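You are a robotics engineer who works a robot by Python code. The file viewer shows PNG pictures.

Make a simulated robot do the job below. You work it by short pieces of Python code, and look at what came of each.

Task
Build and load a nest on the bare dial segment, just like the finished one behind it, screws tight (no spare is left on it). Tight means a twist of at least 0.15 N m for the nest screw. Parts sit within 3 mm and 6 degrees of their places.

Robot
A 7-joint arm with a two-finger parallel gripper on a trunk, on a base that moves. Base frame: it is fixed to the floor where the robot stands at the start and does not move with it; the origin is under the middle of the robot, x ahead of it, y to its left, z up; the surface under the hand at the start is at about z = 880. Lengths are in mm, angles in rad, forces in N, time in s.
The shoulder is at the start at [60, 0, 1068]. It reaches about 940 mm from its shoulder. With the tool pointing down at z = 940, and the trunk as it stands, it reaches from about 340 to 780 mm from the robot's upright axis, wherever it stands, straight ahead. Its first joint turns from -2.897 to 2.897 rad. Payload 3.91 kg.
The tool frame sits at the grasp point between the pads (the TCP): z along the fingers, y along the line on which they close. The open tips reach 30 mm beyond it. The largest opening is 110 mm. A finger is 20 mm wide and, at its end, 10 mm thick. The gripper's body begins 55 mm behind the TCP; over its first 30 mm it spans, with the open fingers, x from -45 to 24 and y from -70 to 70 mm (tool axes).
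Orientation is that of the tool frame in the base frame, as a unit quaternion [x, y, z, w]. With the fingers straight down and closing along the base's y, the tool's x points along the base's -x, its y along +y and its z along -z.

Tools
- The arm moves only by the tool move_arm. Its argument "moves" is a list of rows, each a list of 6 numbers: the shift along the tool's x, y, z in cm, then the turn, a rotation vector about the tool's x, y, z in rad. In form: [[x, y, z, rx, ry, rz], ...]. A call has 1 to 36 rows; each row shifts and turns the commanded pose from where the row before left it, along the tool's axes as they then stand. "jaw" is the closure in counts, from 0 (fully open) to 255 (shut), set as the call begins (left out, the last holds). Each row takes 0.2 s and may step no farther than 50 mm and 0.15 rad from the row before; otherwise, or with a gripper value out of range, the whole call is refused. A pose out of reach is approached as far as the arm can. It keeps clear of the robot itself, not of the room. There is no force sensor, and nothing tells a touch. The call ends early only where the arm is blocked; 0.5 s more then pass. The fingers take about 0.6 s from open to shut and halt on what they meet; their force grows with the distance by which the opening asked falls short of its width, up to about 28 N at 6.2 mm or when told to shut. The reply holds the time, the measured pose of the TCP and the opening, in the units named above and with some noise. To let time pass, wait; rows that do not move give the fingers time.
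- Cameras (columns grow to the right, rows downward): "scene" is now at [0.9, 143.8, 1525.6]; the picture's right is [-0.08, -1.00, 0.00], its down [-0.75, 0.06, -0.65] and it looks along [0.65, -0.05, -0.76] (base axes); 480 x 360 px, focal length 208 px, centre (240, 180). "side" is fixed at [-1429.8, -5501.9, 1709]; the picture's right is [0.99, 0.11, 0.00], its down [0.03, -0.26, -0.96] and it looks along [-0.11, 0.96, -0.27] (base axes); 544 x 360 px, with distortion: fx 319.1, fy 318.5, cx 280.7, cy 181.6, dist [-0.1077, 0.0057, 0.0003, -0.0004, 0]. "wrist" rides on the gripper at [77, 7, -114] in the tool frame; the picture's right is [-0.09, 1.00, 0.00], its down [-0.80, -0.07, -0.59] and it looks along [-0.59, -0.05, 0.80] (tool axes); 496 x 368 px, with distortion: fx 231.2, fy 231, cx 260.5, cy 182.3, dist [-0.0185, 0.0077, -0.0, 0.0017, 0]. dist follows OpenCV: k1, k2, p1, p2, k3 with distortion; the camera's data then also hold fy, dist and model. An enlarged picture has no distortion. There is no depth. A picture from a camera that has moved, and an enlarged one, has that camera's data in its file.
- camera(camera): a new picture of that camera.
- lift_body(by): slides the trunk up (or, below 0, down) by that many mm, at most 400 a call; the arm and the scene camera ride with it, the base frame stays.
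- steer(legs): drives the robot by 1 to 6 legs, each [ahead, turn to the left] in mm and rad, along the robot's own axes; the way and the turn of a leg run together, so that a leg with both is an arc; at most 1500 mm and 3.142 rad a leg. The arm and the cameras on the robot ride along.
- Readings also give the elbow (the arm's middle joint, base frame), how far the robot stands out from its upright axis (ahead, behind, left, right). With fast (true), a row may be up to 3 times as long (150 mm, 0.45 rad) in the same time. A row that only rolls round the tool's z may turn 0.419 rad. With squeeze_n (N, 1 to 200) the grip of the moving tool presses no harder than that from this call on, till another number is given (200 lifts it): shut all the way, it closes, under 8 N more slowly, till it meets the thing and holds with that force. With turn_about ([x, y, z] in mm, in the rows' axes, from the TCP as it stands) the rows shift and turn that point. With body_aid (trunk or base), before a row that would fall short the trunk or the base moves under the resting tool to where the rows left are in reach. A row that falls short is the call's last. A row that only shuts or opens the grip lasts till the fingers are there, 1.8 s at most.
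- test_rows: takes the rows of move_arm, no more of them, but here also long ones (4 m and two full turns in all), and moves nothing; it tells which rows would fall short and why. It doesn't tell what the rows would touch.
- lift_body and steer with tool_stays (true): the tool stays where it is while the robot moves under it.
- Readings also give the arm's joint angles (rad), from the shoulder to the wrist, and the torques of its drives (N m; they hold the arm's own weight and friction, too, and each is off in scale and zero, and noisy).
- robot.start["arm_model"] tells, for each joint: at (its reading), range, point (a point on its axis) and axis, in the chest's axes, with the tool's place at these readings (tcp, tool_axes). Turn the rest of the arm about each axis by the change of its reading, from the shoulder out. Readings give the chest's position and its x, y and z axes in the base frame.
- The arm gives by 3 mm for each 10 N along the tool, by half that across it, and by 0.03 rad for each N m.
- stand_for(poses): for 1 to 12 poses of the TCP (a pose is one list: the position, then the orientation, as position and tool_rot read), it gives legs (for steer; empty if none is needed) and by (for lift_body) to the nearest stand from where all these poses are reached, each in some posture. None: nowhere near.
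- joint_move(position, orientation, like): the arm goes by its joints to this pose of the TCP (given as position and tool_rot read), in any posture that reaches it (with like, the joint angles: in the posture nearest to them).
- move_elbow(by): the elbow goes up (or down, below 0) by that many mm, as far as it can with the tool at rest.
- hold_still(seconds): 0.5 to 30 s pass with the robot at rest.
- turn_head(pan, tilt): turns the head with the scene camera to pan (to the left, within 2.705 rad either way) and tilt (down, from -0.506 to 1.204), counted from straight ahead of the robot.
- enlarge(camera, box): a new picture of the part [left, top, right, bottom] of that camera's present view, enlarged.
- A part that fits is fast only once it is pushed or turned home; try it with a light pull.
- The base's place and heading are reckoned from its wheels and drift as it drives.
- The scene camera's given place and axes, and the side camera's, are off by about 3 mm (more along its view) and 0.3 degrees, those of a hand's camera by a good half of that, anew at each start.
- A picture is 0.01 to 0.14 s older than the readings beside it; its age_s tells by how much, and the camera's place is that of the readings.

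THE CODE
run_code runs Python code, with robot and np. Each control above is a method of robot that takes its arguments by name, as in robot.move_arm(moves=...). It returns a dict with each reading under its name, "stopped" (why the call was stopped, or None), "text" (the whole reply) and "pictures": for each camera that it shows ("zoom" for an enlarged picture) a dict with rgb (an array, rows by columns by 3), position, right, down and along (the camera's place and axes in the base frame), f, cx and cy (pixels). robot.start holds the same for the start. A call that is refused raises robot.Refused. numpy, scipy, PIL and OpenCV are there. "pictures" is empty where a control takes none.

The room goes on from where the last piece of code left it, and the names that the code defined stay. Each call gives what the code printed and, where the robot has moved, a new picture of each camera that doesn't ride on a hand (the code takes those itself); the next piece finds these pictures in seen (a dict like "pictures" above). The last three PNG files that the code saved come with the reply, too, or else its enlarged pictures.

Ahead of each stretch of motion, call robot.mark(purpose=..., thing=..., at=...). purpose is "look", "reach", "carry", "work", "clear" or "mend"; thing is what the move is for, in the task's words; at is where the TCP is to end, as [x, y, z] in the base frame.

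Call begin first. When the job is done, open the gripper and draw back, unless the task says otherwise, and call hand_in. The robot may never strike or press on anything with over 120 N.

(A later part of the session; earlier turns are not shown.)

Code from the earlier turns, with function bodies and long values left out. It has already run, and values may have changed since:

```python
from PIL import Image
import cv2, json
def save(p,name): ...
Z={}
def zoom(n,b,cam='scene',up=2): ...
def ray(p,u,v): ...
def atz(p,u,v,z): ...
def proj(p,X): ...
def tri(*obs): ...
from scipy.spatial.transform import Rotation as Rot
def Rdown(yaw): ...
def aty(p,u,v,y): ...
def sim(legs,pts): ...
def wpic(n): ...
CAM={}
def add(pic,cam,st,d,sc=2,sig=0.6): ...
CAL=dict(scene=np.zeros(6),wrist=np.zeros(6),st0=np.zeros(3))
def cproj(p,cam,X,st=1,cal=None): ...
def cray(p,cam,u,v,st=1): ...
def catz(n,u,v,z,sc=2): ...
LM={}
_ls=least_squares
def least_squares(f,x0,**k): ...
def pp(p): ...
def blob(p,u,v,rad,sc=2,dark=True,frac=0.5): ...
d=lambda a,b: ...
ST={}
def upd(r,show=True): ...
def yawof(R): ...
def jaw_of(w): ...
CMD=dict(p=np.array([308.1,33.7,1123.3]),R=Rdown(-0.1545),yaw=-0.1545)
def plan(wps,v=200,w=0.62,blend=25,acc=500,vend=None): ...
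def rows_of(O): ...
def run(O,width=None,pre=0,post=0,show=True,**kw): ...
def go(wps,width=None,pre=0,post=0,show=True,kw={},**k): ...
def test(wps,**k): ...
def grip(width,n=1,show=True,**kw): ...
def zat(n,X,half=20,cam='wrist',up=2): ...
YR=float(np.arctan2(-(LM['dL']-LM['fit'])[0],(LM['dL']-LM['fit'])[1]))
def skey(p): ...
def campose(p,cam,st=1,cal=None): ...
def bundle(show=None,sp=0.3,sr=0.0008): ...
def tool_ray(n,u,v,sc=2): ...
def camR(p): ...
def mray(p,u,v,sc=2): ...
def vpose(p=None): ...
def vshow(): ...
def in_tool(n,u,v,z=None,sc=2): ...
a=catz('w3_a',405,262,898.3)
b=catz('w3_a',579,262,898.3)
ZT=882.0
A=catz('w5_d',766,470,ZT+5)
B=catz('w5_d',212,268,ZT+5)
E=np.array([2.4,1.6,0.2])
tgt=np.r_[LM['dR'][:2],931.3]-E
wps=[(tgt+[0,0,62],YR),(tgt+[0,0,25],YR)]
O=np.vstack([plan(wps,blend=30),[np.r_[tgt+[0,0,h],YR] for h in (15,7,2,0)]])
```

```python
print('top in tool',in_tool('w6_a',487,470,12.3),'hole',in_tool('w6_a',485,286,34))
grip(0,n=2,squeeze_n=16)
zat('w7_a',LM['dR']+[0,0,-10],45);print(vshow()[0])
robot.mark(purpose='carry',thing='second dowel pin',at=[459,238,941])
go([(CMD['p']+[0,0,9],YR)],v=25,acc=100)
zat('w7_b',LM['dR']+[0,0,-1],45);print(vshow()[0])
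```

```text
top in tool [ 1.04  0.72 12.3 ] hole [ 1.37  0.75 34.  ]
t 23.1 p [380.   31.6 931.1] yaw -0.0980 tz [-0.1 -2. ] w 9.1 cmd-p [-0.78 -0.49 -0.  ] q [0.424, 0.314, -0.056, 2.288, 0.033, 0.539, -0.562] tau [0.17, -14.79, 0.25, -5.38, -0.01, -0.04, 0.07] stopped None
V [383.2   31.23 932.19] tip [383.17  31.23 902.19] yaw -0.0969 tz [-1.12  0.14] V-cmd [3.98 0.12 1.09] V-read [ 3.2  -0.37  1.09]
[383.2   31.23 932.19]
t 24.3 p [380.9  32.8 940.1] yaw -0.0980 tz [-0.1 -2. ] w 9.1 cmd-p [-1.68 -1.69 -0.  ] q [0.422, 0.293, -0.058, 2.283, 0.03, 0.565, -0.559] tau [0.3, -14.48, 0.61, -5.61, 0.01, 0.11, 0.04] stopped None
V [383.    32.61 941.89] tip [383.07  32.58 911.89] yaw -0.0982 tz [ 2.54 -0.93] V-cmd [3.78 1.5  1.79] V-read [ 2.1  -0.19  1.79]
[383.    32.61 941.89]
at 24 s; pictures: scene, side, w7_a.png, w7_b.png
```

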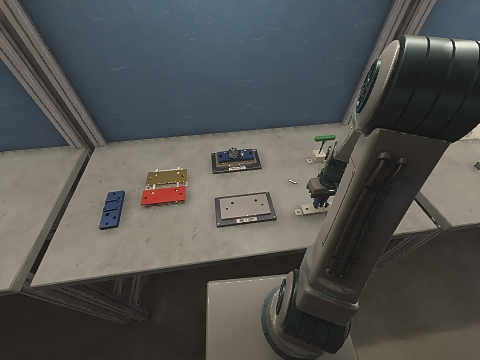

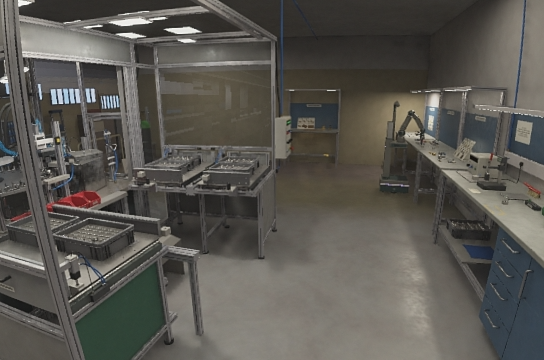

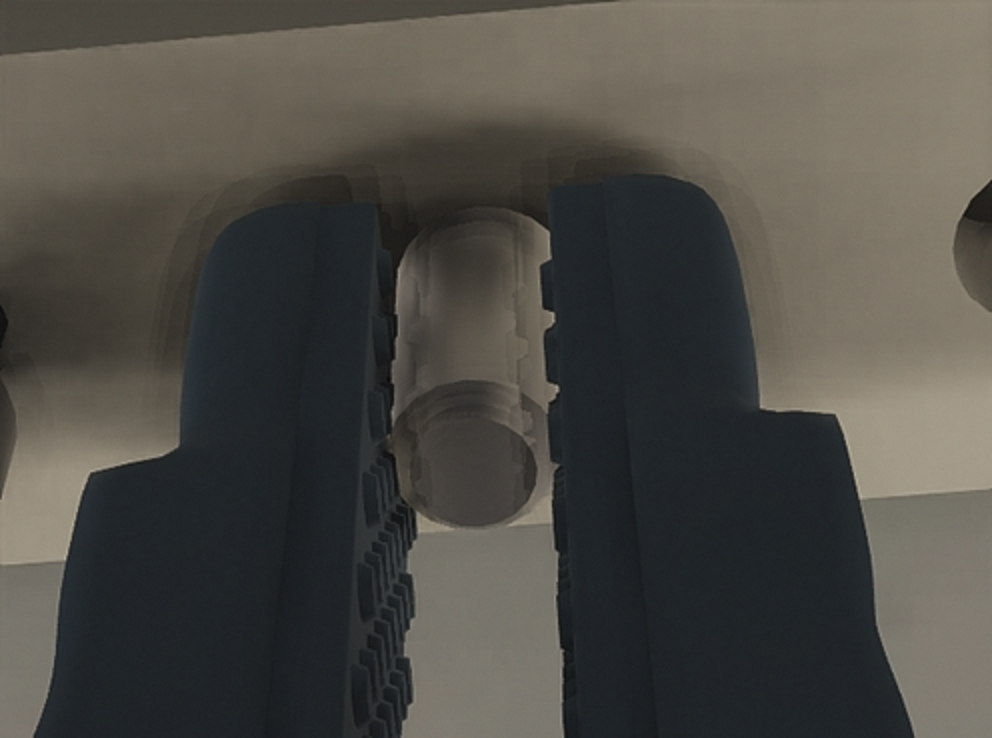

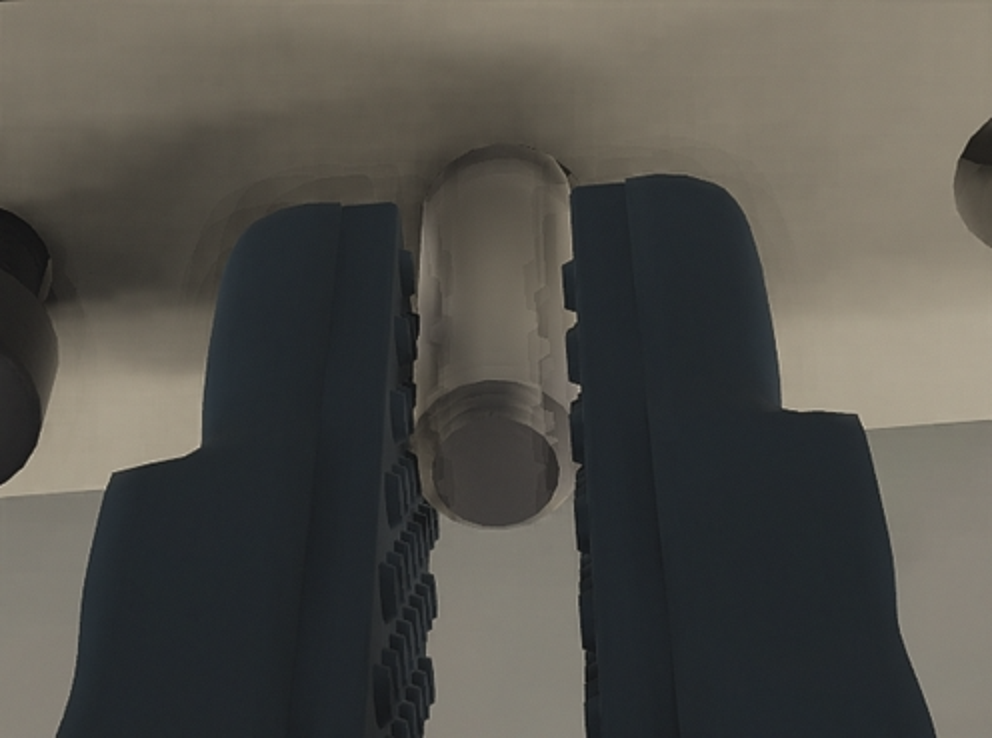

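```python
p0=CMD['p'].copy()
go([(p0+[0,0,22],YR)],v=35,acc=120)
assert ST['r']['width']>8
E=np.array([3.2,1.0,1.3]);tgt=np.r_[LM['hDR'][:2]+[1,0],974]-E
p0=CMD['p'].copy()
wps=[(p0+[0,0,32],YR),(tgt+[0,0,20],YR),(tgt,YR)]
go(wps,blend=[22,18],v=160,acc=300,post=1)
V,Rt=vshow()
zat('w8_a',LM['hDR']+[0,0,22],45);zat('w8_b',LM['hDR']+[-12,40,0],130)
zat('s8',LM['hDR']+[0,0,20],24,'scene')
```

```text
t 25.7 p [379.9  31.9 963.3] yaw -0.0980 tz [-0.1 -2. ] w 9.0 cmd-p [-0.68 -0.79 -1.2 ] q [0.419, 0.244, -0.061, 2.265, 0.023, 0.632, -0.553] tau [0.21, -14.25, 0.67, -6.48, 0.01, 0.13, 0.01] stopped None
t 28.3 p [456.9 238.1 973.6] yaw -0.0980 tz [-0.1 -2. ] w 9.0 cmd-p [-0.54 -1.02 -0.9 ] q [-0.012, 0.236, 0.134, 2.234, -0.054, 0.674, 0.129] tau [0.68, -13.76, 1.21, -6.2, 0.19, -0.04, -0.02] stopped None
V [460.19 240.37 974.09] tip [460.18 240.3  944.09] yaw -0.0981 tz [-0.21 -2.26] V-cmd [3.83 3.28 1.39] V-read [3.29 2.27 0.49]
at 28 s; pictures: scene, side, w8_a.png, w8_b.png, s8.png
```

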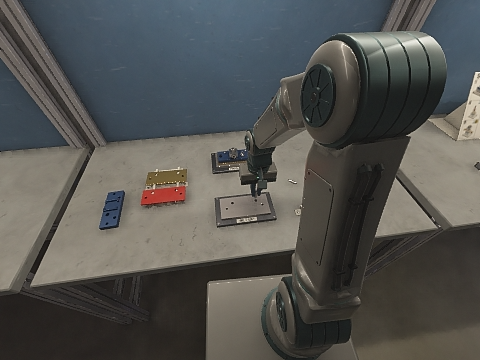

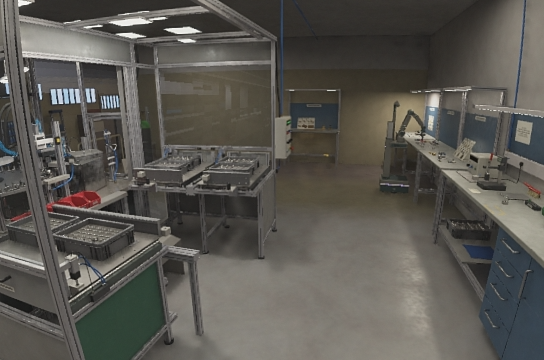

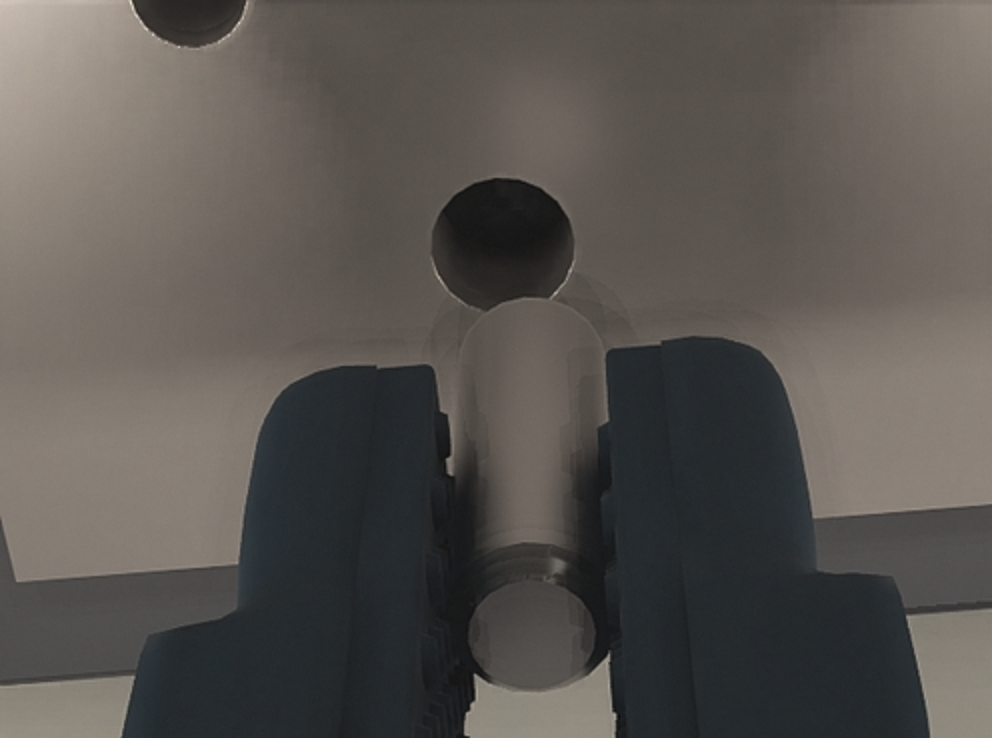

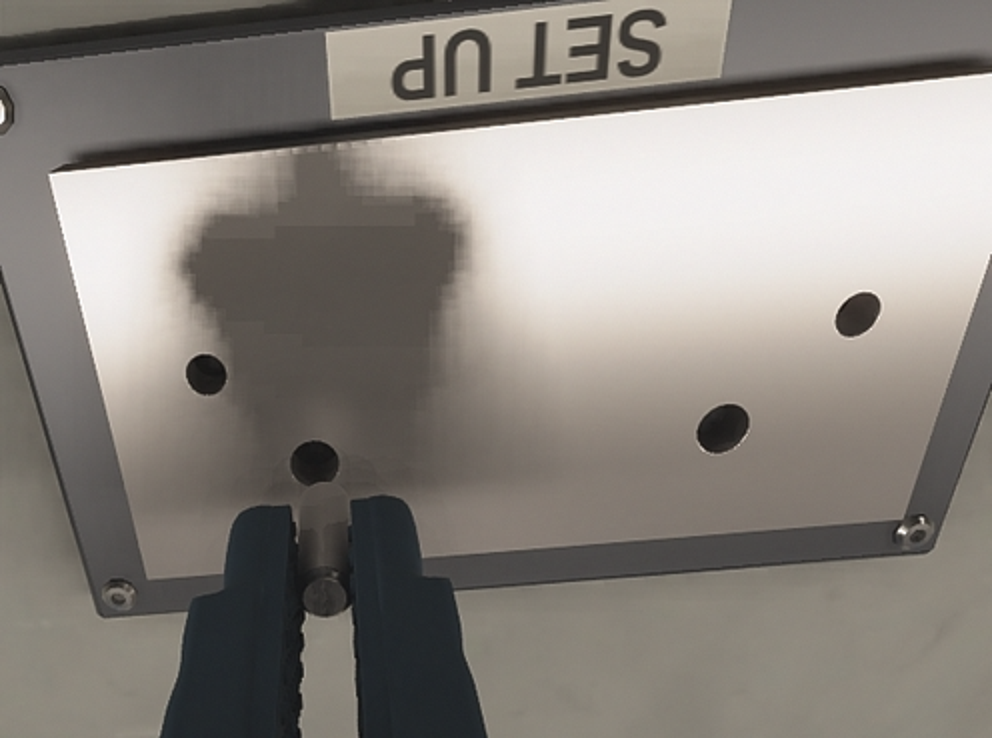

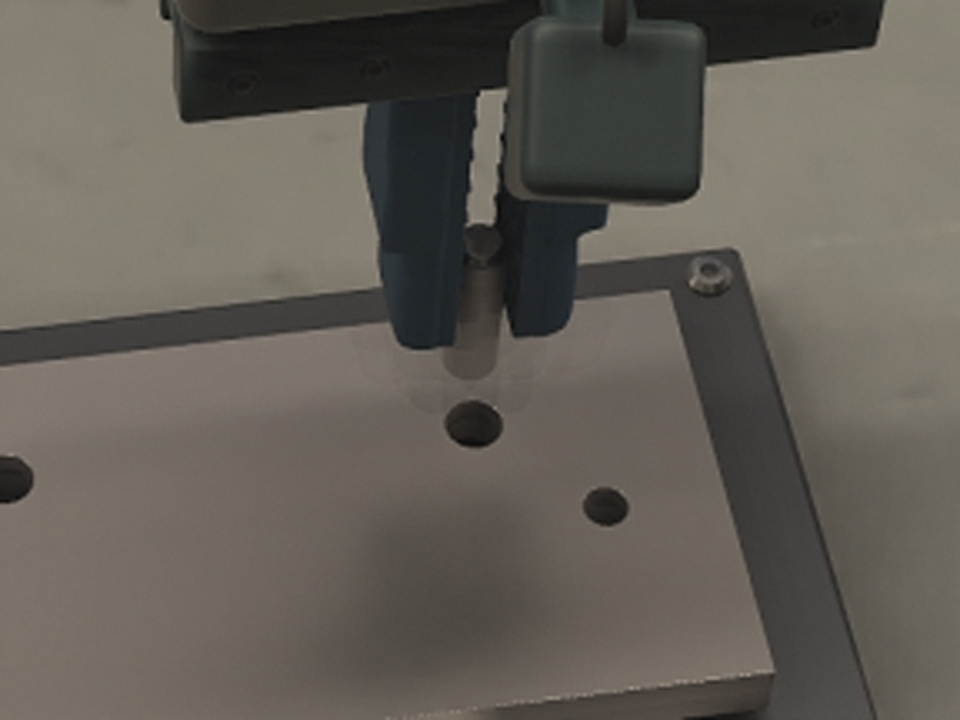

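```python
add('w8_b','wrist',1,dict(hDL=(723,428.5),hDR=(315,463.5),hSL=(858,314),hSR=(206.5,374),gFR=(49,174),gBR=(146,580)),sig=0.6)
add('w8_a','wrist',1,dict(hDR=(503,245)),sig=0.8)
bundle(['dR','hDL','hDR','hSL','hSR'],sp=0.8,sr=0.0012)
def circ(c,r,ax=(0,0,1),n=48):
    ax=np.array(ax,float);ax/=np.linalg.norm(ax);a=np.cross(ax,[0,1,0.01] if abs(ax[1])<.9 else [1,0,0]);a/=np.linalg.norm(a);b=np.cross(ax,a);t=np.linspace(0,2*np.pi,n)
    return np.array(c,float)+r*(np.outer(np.cos(t),a)+np.outer(np.sin(t),b))
def overlay(n,curves,name=None):
    p=Z[n];im=cv2.resize(np.asarray(p['rgb']).astype(np.uint8),None,fx=2,fy=2,interpolation=cv2.INTER_CUBIC)
    im=(255*(im/255.)**0.75).astype(np.uint8)
    cols=[(255,0,0),(0,255,0),(0,200,255),(255,255,0),(255,0,255)]
    for i,c in enumerate(curves):
        q=cproj(p,CAM[n][0],np.array(c),CAM[n][1])*2-0.5
        cv2.polylines(im,[np.round(q*16).astype(np.int32)],False,cols[i%5],1,cv2.LINE_AA,4)
    Image.fromarray(im).save((name or n+'_o')+'.png')
V,Rt=vshow()
top=in_tool('w8_a',532,634,12.3);e=in_tool('w8_a',530,297,45.3);l=in_tool('w8_a',459,365,45.3);r_=in_tool('w8_a',606,360,45.3)
print(top,e,l,r_)
bot=np.array([e[0]-5,(l[1]+r_[1])/2,45.3])
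T2W=lambda x:V+Rt.apply(x)
print('bot world',T2W(bot),'hole',LM['hDR'],'hole in tool',Rt.inv().apply(LM['hDR']-V))
cs=[circ(T2W(top),3.7),circ(T2W(bot),5),circ(LM['hDR'],5.35)]
overlay('w8_a',cs);overlay('s8',cs)
```

```text
cost 37.862273693056586 503
scene [ 0.63 -0.84 -6.33] [-0.95  2.59  1.21] wrist [ 0.28 -0.34  1.75] [2.55 0.58 0.81] sd [1.51 1.54 2.49] [2.22 1.48 1.75]
 st [ 234.5   52.9 1237.4] [-0.1   0.86  0.11] [-0.67  0.08 -0.13]
 st [ 239.3 -168.7 1237.9] [ 0.21 -0.54  0.11] [ 0.73 -0.48 -0.13]
 st [ 307.4   81.2 1046.5] [0.18 0.33 0.03] [-0.11  0.06  0.01]
 st [ 312.1   83.7 1088.1] [-0.17 -0.4   0.11] [ 0.23  0.72 -0.22]
 st [ 383.8  254.3 1086.7] [-0.07 -0.26 -0.26] [ 0.19 -0.23  0.47]
 st [ 391.4  336.9 1089.7] [0.02 0.   0.06] [ 0.01 -0.04  0.15]
dR [381.68  32.67 919.6 ] [2.09 1.64 2.34]
hDL [466.89 324.13 906.36] [2.09 1.65 2.32]
hDR [458.64 238.11 906.34] [2.08 1.62 2.32]
hSL [448.02 348.16 906.36] [2.08 1.66 2.32]
hSR [435.77 220.16 906.37] [2.07 1.61 2.32]
bad []
V [459.8  240.32 974.14] tip [459.79 240.26 944.14] yaw -0.0986 tz [-0.38 -2.14] V-cmd [3.44 3.24 1.44] V-read [2.9  2.22 0.54]
[ 1.01 -0.08 12.3 ] [ 6.7   0.34 45.3 ] [ 2.25 -4.83 45.3 ] [ 1.74  5.01 45.3 ]
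bot world [458.1  240.48 928.84] hole [458.64 238.11 906.34] hole in tool [ 0.93 -2.17 67.81]
at 28 s; pictures: w8_a_o.png, s8_o.png
```

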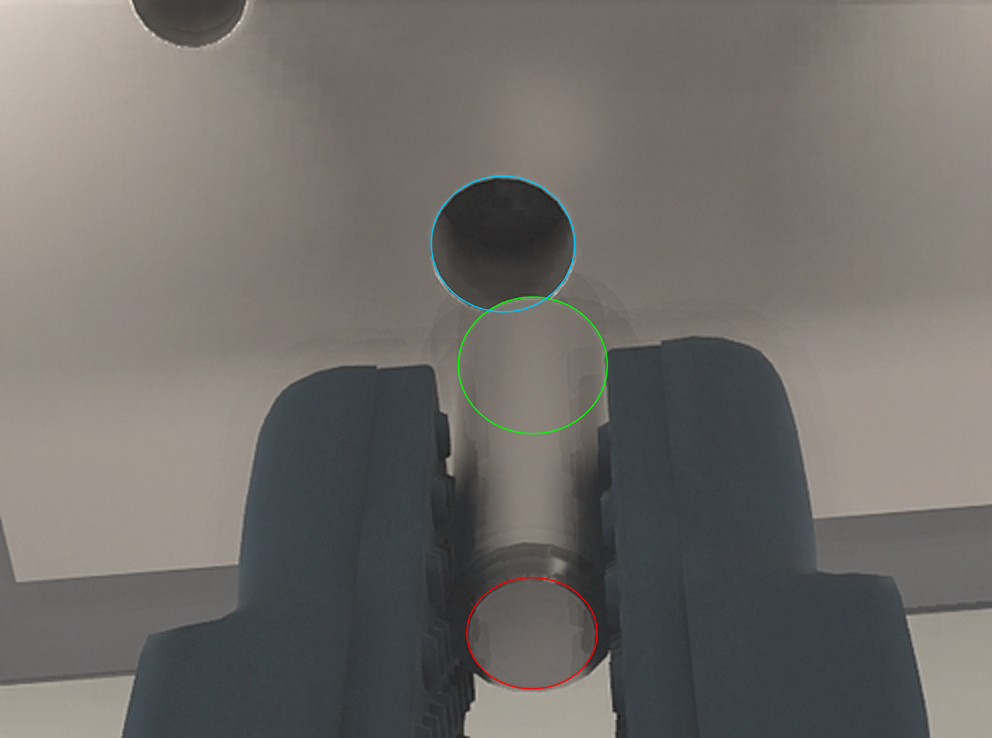

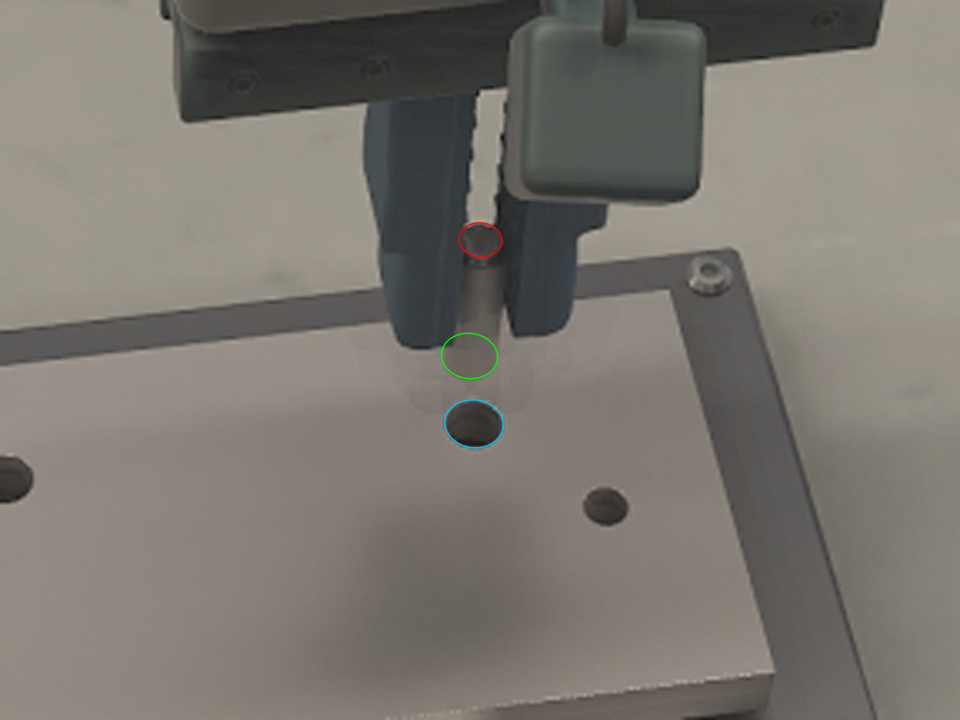

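```python
dv=LM['hDR']-T2W(bot);dv[2]=-18.3
go([(CMD['p']+dv,YR)],v=50,acc=200,post=1)
V,Rt=vshow()
zat('w9_a',LM['hDR']+[0,0,6],45);zat('w9_b',LM['hDR']+[-12,30,0],140)
overlay('w9_a',[circ(T2W(top),3.7),circ(T2W(bot),5),circ(LM['hDR'],5.35),circ(LM['hSR'],4.35)])
print(T2W(bot)-LM['hDR'])
```

```text
t 29.4 p [458.2 236.4 954.2] yaw -0.0980 tz [-0.1 -2. ] w 9.0 cmd-p [-1.31 -1.69  0.2 ] q [-0.01, 0.278, 0.127, 2.248, -0.063, 0.62, 0.127] tau [0.55, -14.38, 0.97, -5.87, 0.07, 0.06, -0.01] stopped None
V [460.12 236.27 955.51] tip [460.09 236.29 925.51] yaw -0.0970 tz [-0.97  0.66] V-cmd [3.23 1.56 1.11] V-read [ 1.92 -0.13  1.31]
[-0.24 -1.56  3.87]
at 29 s; pictures: scene, side, w9_a.png, w9_b.png, w9_a_o.png
```

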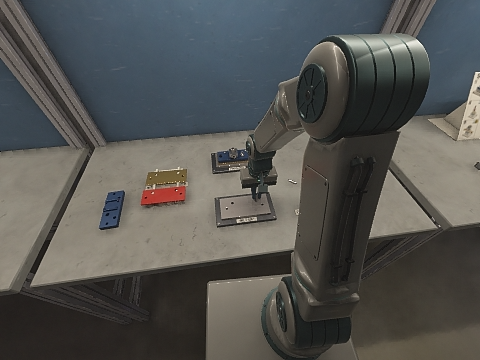

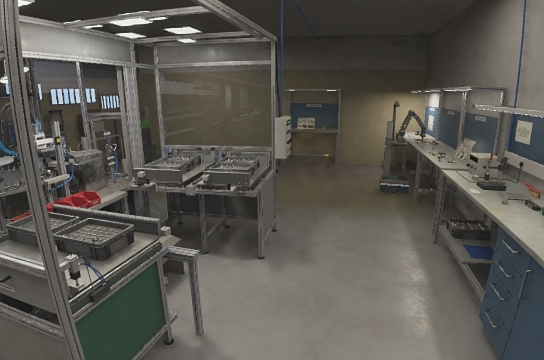

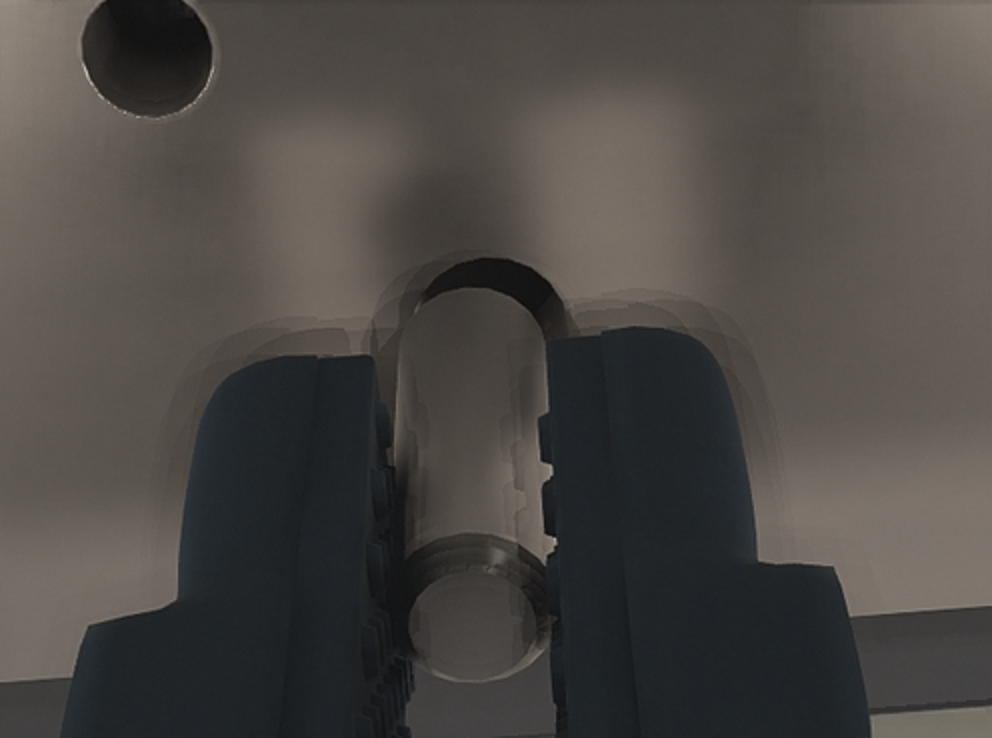

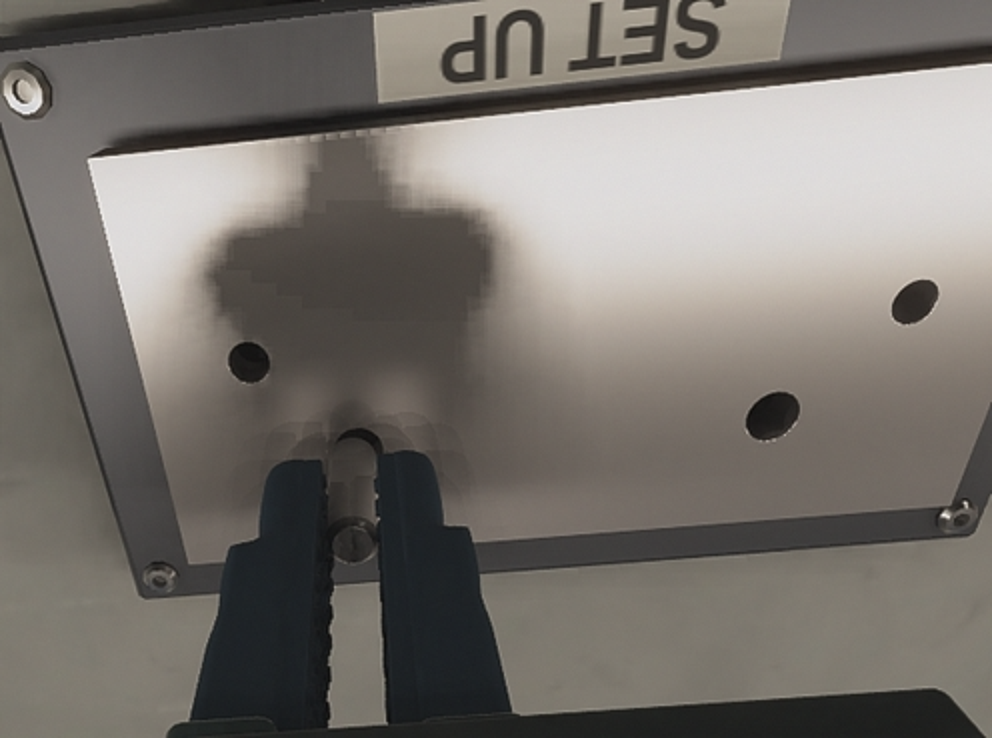

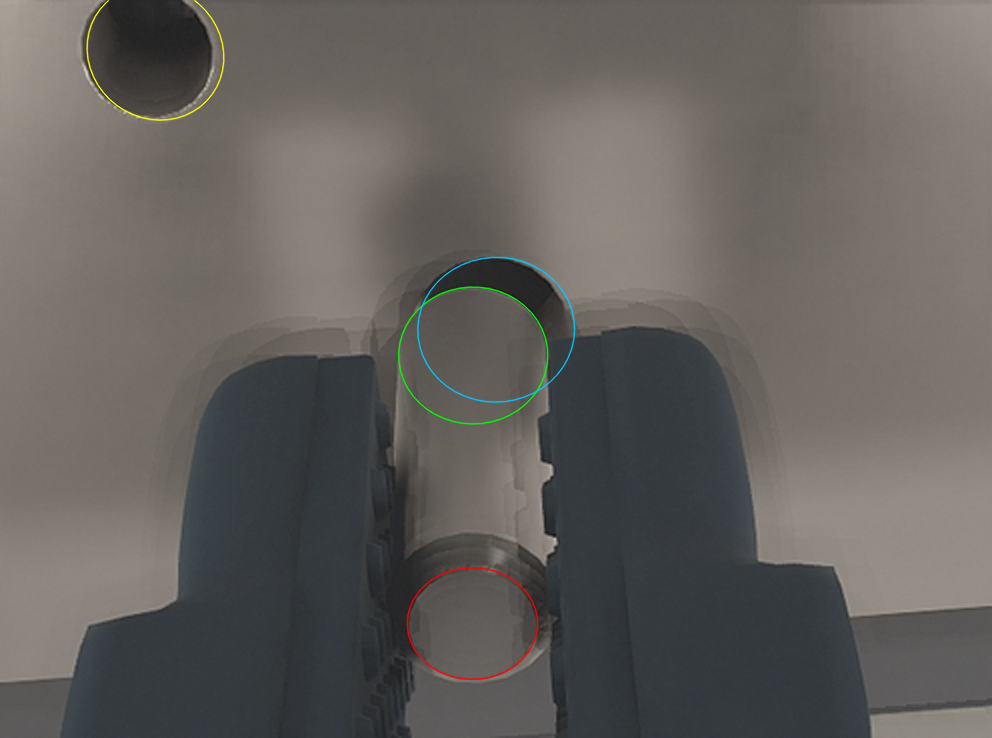

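```python
def refine(obs,sp=1.0,sr=0.0015,cam='wrist'):
    """obs: {pic:{landmark:(u,v)}} of one station; fits only that station's pose"""
    n0=list(obs)[0];k=skey(Z[n0])
    def res(x):
        cal=dict(CAL);cal[k]=x;r=[]
        for n,d in obs.items():
            for l,q in d.items(): r+=list((cproj(Z[n],cam,LM[l],1,cal)-np.array(q)/2)/0.6)
        return np.r_[r,x[:3]/sp,x[3:]/sr]
    s=_ls(res,np.zeros(6),x_scale=[1,1,1,.001,.001,.001]);CAL[k]=s.x;print('refine',s.x[:3],s.x[3:]*1000,'res',(s.fun[:-6]*0.6).round(1))
refine({'w9_b':dict(hDL=(773,415.5),hSL=(915,301.5),hSR=(249.5,362),gFR=(88,158),gBR=(188,564))})
V,Rt=vshow();dv=LM['hDR']-T2W(bot);print(dv)
p0=CMD['p']+np.r_[dv[:2]*0.9,0]
run(np.array([np.r_[p0+[0,0,-h],YR] for h in (0.5,1.5,3,5,7.5,10,12,13.5,14.3)]),post=1)
V,Rt=vshow()
zat('w10_a',LM['hDR']+[0,0,10],45)
overlay('w10_a',[circ(T2W(top),3.7),circ(LM['hDR'],5.35),circ(LM['hSR'],4.1)]);print('top z',T2W(top))
```

```text
refine [0.31 0.14 0.08] [-0.16 -0.31  0.61] res [-0.1  0.2 -0.1  0.1  0.2 -0.   0.  -0.3  0.   0.2]
V [460.35 236.5  955.54] tip [460.32 236.52 925.54] yaw -0.0977 tz [-0.79  0.74] V-cmd [3.45 1.79 1.14] V-read [2.15 0.1  1.34]
[ 0.    1.32 -3.9 ]
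t 31.5 p [458.1 236.5 941.3] yaw -0.0980 tz [-0.1 -2. ] w 9.0 cmd-p [-1.2 -0.6 -1.2] q [-0.017, 0.307, 0.124, 2.258, -0.07, 0.579, 0.136] tau [-0.1, -13.72, 0.6, -5.12, 0.0, 0.04, 0.04] stopped None
V [460.66 237.97 942.61] tip [460.67 237.99 912.61] yaw -0.0980 tz [0.33 0.51] V-cmd [3.76 2.07 2.51] V-read [2.56 1.47 1.31]
top z [459.65 238.   930.31]
at 32 s; pictures: scene, side, w10_a.png, w10_a_o.png
```

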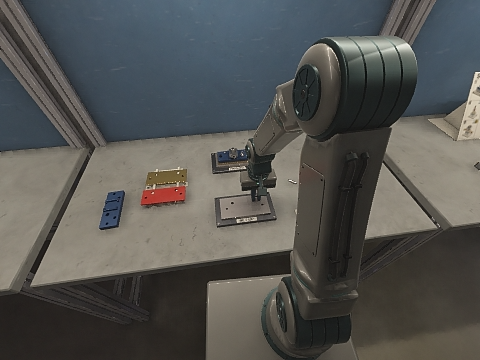

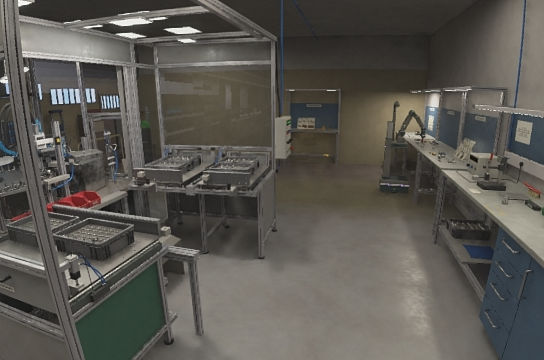

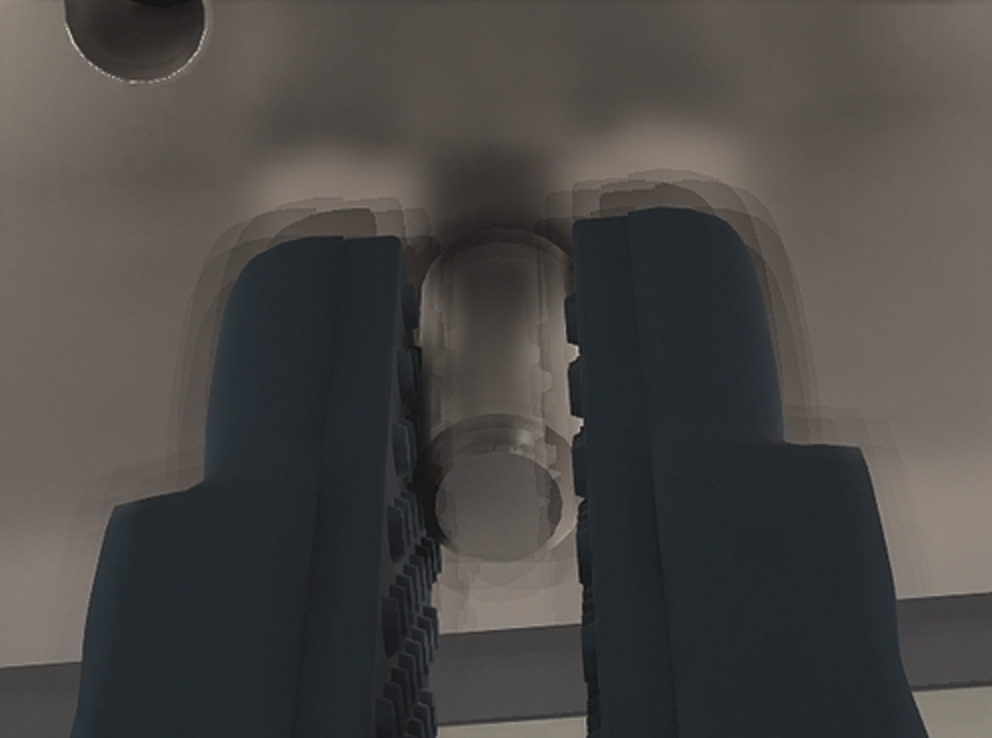

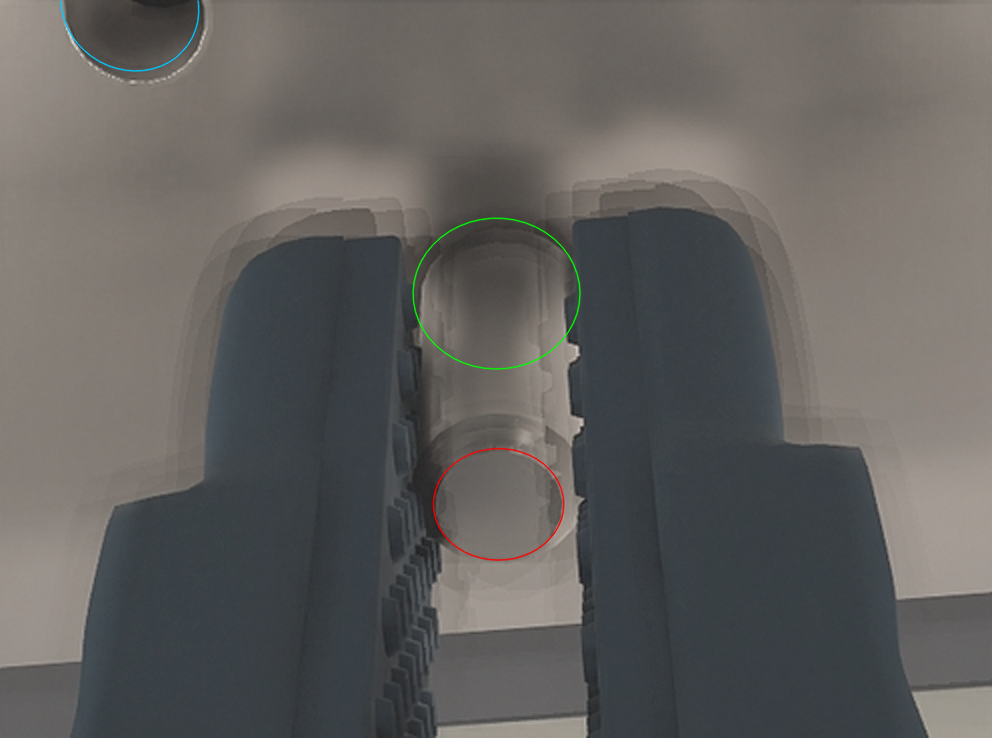

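```python
robot.mark(purpose='work',thing='second dowel pin',at=[458,237,940])
p0=CMD['p'].copy()
run(np.array([np.r_[p0+[0,0,-h],YR] for h in (1.2,2.6,3.5)]),post=1)
V,Rt=vshow()
zat('w11_a',LM['hDR']+[0,0,10],45)
overlay('w11_a',[circ(T2W(top),3.7),circ(LM['hDR'],5.35),circ(LM['hSR'],4.1)]);print('top z',T2W(top))
```

```text
t 32.4 p [458.2 236.5 941.2] yaw -0.0960 tz [2.09 1.9 ] w 9.0 cmd-p [-1.3 -0.6 -4.6] q [-0.016, 0.309, 0.124, 2.257, -0.07, 0.578, 0.136] tau [-0.16, -9.39, 0.42, -2.33, -0.04, -0.19, 0.11] stopped None
V [460.69 237.95 942.49] tip [460.74 237.99 912.49] yaw -0.0980 tz [1.51 1.22] V-cmd [3.79 2.06 5.89] V-read [2.49 1.45 1.29]
top z [459.69 237.99 930.19]
at 32 s; pictures: scene, side, w11_a.png, w11_a_o.png
```

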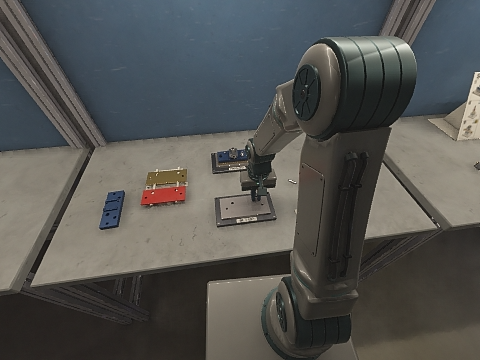

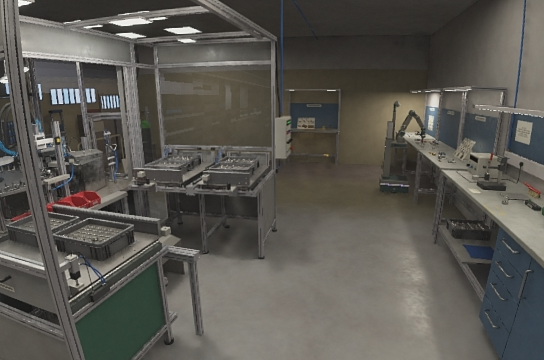

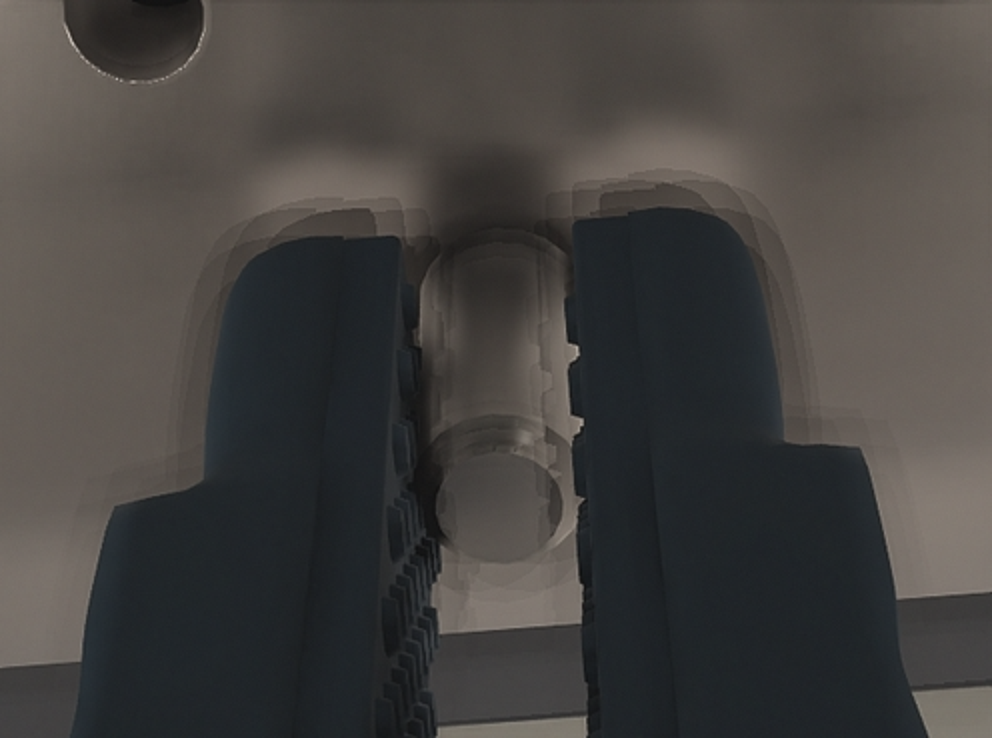

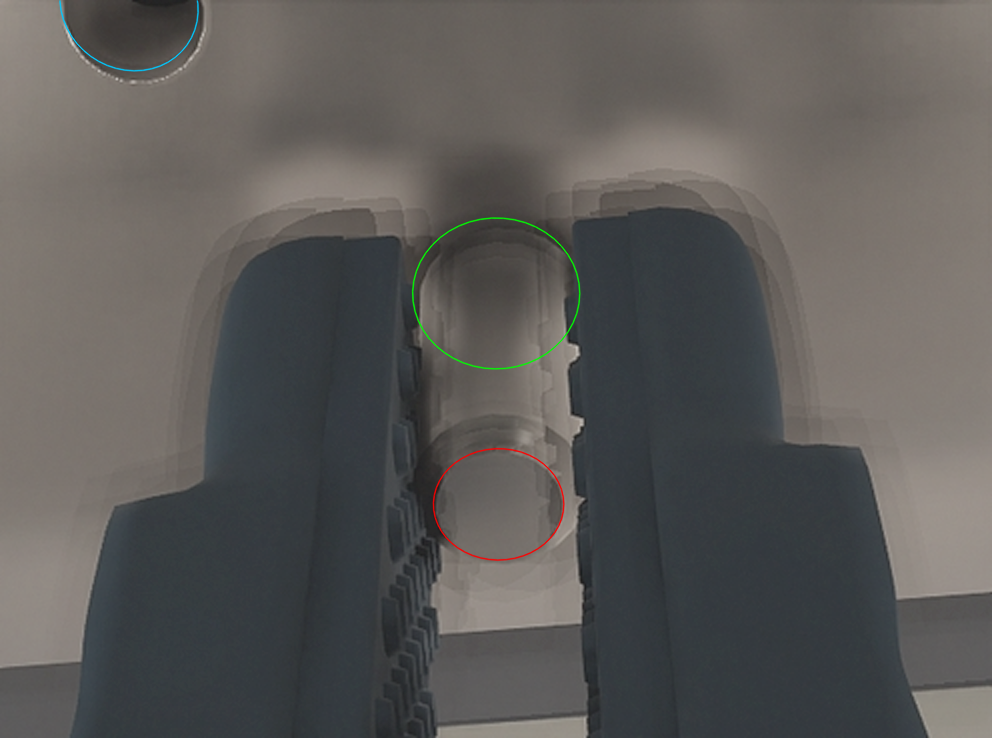

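```python
zat('s11_d',[526,64,887],14,'scene')
c=(A+B)/2;u=(A-B)/np.linalg.norm(A-B)
overlay('s11_d',[circ(c+u*16,5,u),circ(c-u*16,5,u),circ(c+u*18,3.7,u),circ(c-u*18,3.7,u)])
overlay('w5_d',[circ(c+u*16,5,u),circ(c-u*16,5,u),circ(c+u*18,3.7,u),circ(c-u*18,3.7,u)])
def Rof(yaw,pitch=0.): return Rdown(yaw)*Rot.from_rotvec([0,pitch,0])
CMD['pitch']=0.
def plan(wps,v=200,w=0.62,blend=25,acc=500):
    P=np.array([np.r_[CMD['p'],CMD['yaw'],CMD['pitch']]]+[np.r_[q[0],q[1],q[2] if len(q)>2 else 0.] for q in wps],float)
    k=v/w;Q=P.copy();Q[:,3:]*=k;pts=[Q[0]]
    nrm=lambda d: max(np.linalg.norm(d[:3]),np.linalg.norm(d[3:]))
    for i in range(1,len(Q)-1):
        a,b,c=Q[i-1],Q[i],Q[i+1];la,lc=nrm(b-a),nrm(c-b)
        bl=blend[i-1] if hasattr(blend,'__len__') else blend
        A_=b+(a-b)*min(bl/la,0.5 if i>1 else 0.95);C_=b+(c-b)*min(bl/lc,0.5 if i<len(Q)-2 else 0.95)
        for t in np.linspace(0,1,15): pts.append((1-t)**2*A_+2*t*(1-t)*b+t*t*C_)
    pts.append(Q[-1]);pts=np.array(pts)
    s=np.r_[0,np.cumsum([nrm(d)+1e-9 for d in np.diff(pts,axis=0)])];L=s[-1]
    vm=min(v,np.sqrt(L*acc));ta=vm/acc;T=L/vm+ta;n=max(1,int(np.ceil(T/0.2)))
    t=np.arange(1,n+1)/n*T
    ss=np.where(t<ta,0.5*acc*t*t,np.where(t>T-ta,L-0.5*acc*(T-t)**2,0.5*acc*ta*ta+vm*(t-ta)))
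    O=np.stack([np.interp(ss,s,pts[:,j]) for j in range(5)],1);O[:,3:]/=k
    return O
def rows_of(O):
    p=CMD['p'].copy();R=CMD['R'];rows=[]
    for o in O:
        Rn=Rof(o[3],o[4] if len(o)>4 else 0.);rows.append([float(x) for x in np.r_[R.inv().apply(o[:3]-p)/10,(R.inv()*Rn).as_rotvec()]]);p=np.array(o[:3],float);R=Rn
    return rows,p,R
def run(O,width=None,pre=0,post=0,show=True,**kw):
    rows,p,R=rows_of(O);rows=[[0.]*6]*pre+rows+[[0.]*6]*post
    if width is not None: kw['jaw']=jaw_of(width)
    assert len(rows)<=36,len(rows)
    r=robot.move_arm(moves=rows,**kw);CMD.update(p=p,R=R,yaw=float(O[-1][3]),pitch=float(O[-1][4]) if len(O[-1])>4 else 0.);return upd(r,show)
YU=float(np.arctan2(u[1],u[0]));aa=np.radians(30)
Rg=Rof(YU,-aa);K=c-u*(18-7.5);K[2]=882.4+0.5
G=K-Rg.apply([10,0,30]);print('grasp V',G,YU)
E=np.array([3.2,1.7,1.2])
p0=CMD['p'].copy()
wps=[(p0+[0,0,50],YR),(G-E+[0,0,75],YU,-aa),(G-E+[0,0,35],YU,-aa)]
test(wps,blend=[15,30])
Rp=Rof(YU,np.pi/2-aa)
for yy in (YU,1.1,1.4):
    Pp=np.r_[LM['hDL'][:2],906.4+17]-Rof(yy,np.pi/2-aa).apply([10,0,30])
    rows=rows_of(np.array([np.r_[G+[0,0,80],YU,-aa],np.r_[Pp+[0,0,80],(yy+YU)/2,0.3],np.r_[Pp+[0,0,50],yy,np.pi/2-aa],np.r_[Pp,yy,np.pi/2-aa]]))[0]
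    print(yy,robot.test_rows(moves=rows)['text'])
```

```text
grasp V [514.41  51.49 913.88] 0.7998998158643704
every row is in reach
0.7998998158643704 every row is in reach
1.1 every row is in reach
1.4 every row is in reach
at 32 s; pictures: scene, side, s11_d.png, s11_d_o.png, w5_d_o.png
```

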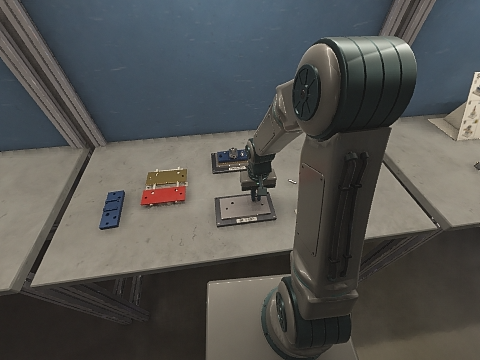

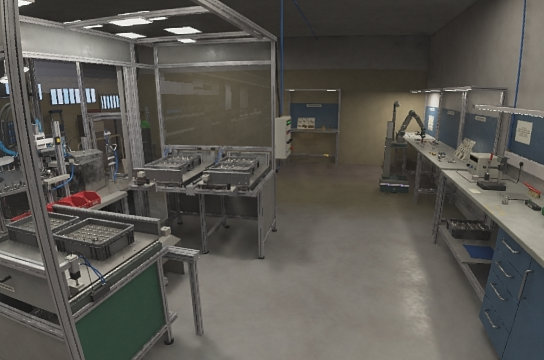

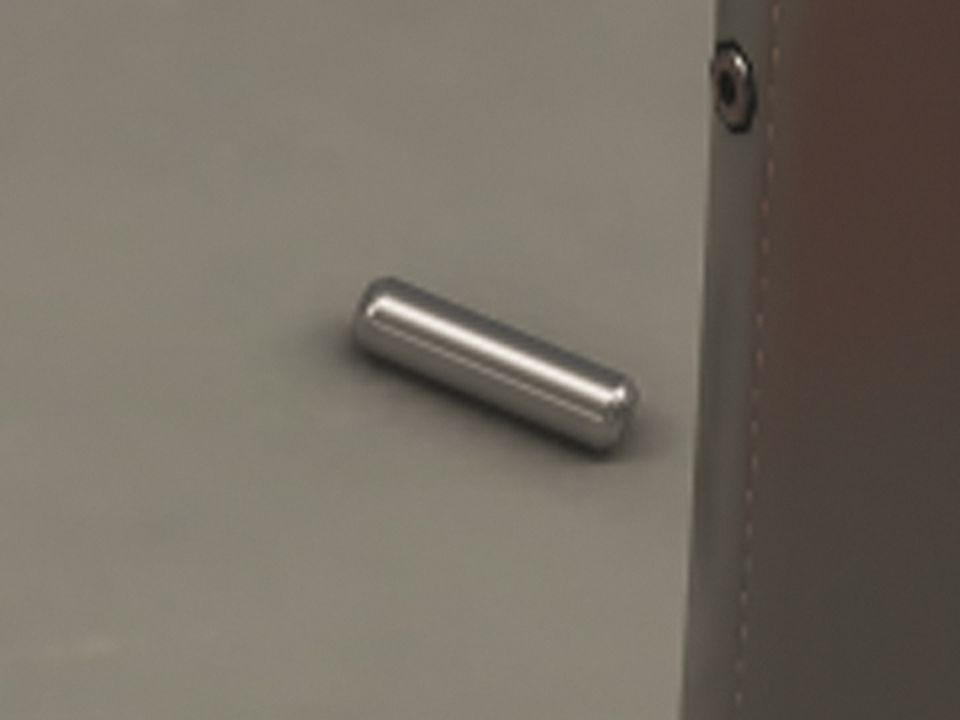

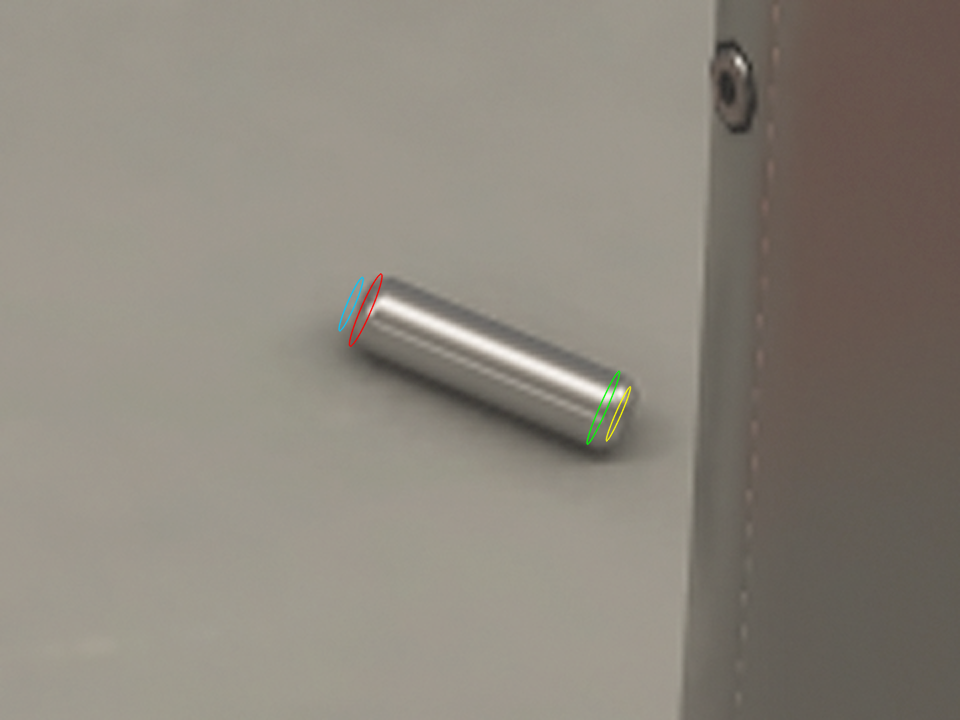

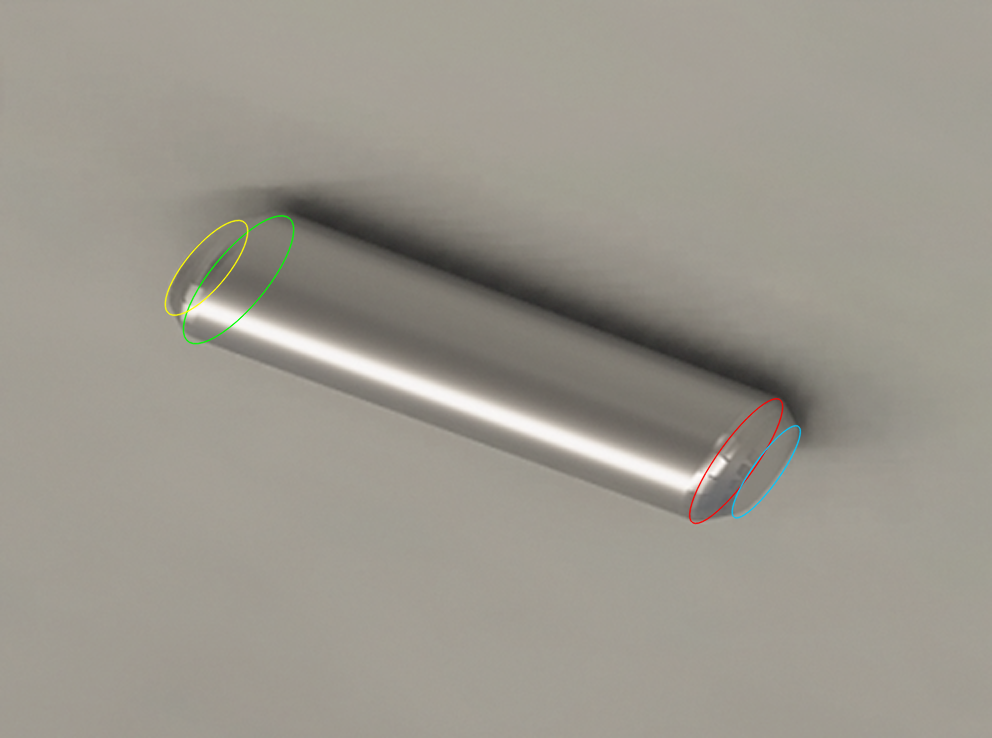

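```python
robot.mark(purpose='clear',thing='second dowel pin',at=[458,237,975])
p0=CMD['p'].copy()
run(np.array([np.r_[p0+[0,0,h],YR] for h in (3,5,12,26)]),width=26)
robot.mark(purpose='mend',thing='fallen dowel pin',at=[514,51,914])
p0=CMD['p'].copy()
go([(p0+[0,0,30],YR),(G-E+[0,0,75],YU,-aa),(G-E+[0,0,35],YU,-aa)],blend=[15,30],post=1)
V,Rt=vshow()
wpic('w12');zat('w12_a',c+[0,0,8],45);zat('s12',LM['hDR']+[0,30,10],30,'scene')
overlay('w12_a',[circ(c+u*15.7,5,u),circ(c-u*15.7,5,u),circ(c+u*17.7,3.7,u),circ(c-u*17.7,3.7,u)])
```

```text
t 33.7 p [457.6 236.5 962.4] yaw -0.0980 tz [ 3.9  -2.19] w 25.7 cmd-p [-0.7 -0.6  0.2] q [-0.009, 0.258, 0.129, 2.246, -0.058, 0.639, 0.124] tau [0.38, -13.11, 1.21, -6.44, 0.04, 0.06, 0.0] stopped None
t 36.5 p [511.7  48.8 946.6] yaw 0.7929 tz [351.25 356.45] w 25.7 cmd-p [-0.49  0.99  1.08] q [0.874, 0.525, 0.464, 2.033, 0.518, 0.616, -1.848] tau [0.13, -18.3, 2.51, -5.8, 0.47, 0.08, 0.03] stopped None
V [512.29  50.74 947.66] tip [522.71  61.5  921.66] yaw 0.7965 tz [347.53 358.52] V-cmd [ 1.08  0.95 -0.02] V-read [0.59 1.94 1.06]
at 37 s; pictures: scene, side, w12_a.png, s12.png, w12_a_o.png
```

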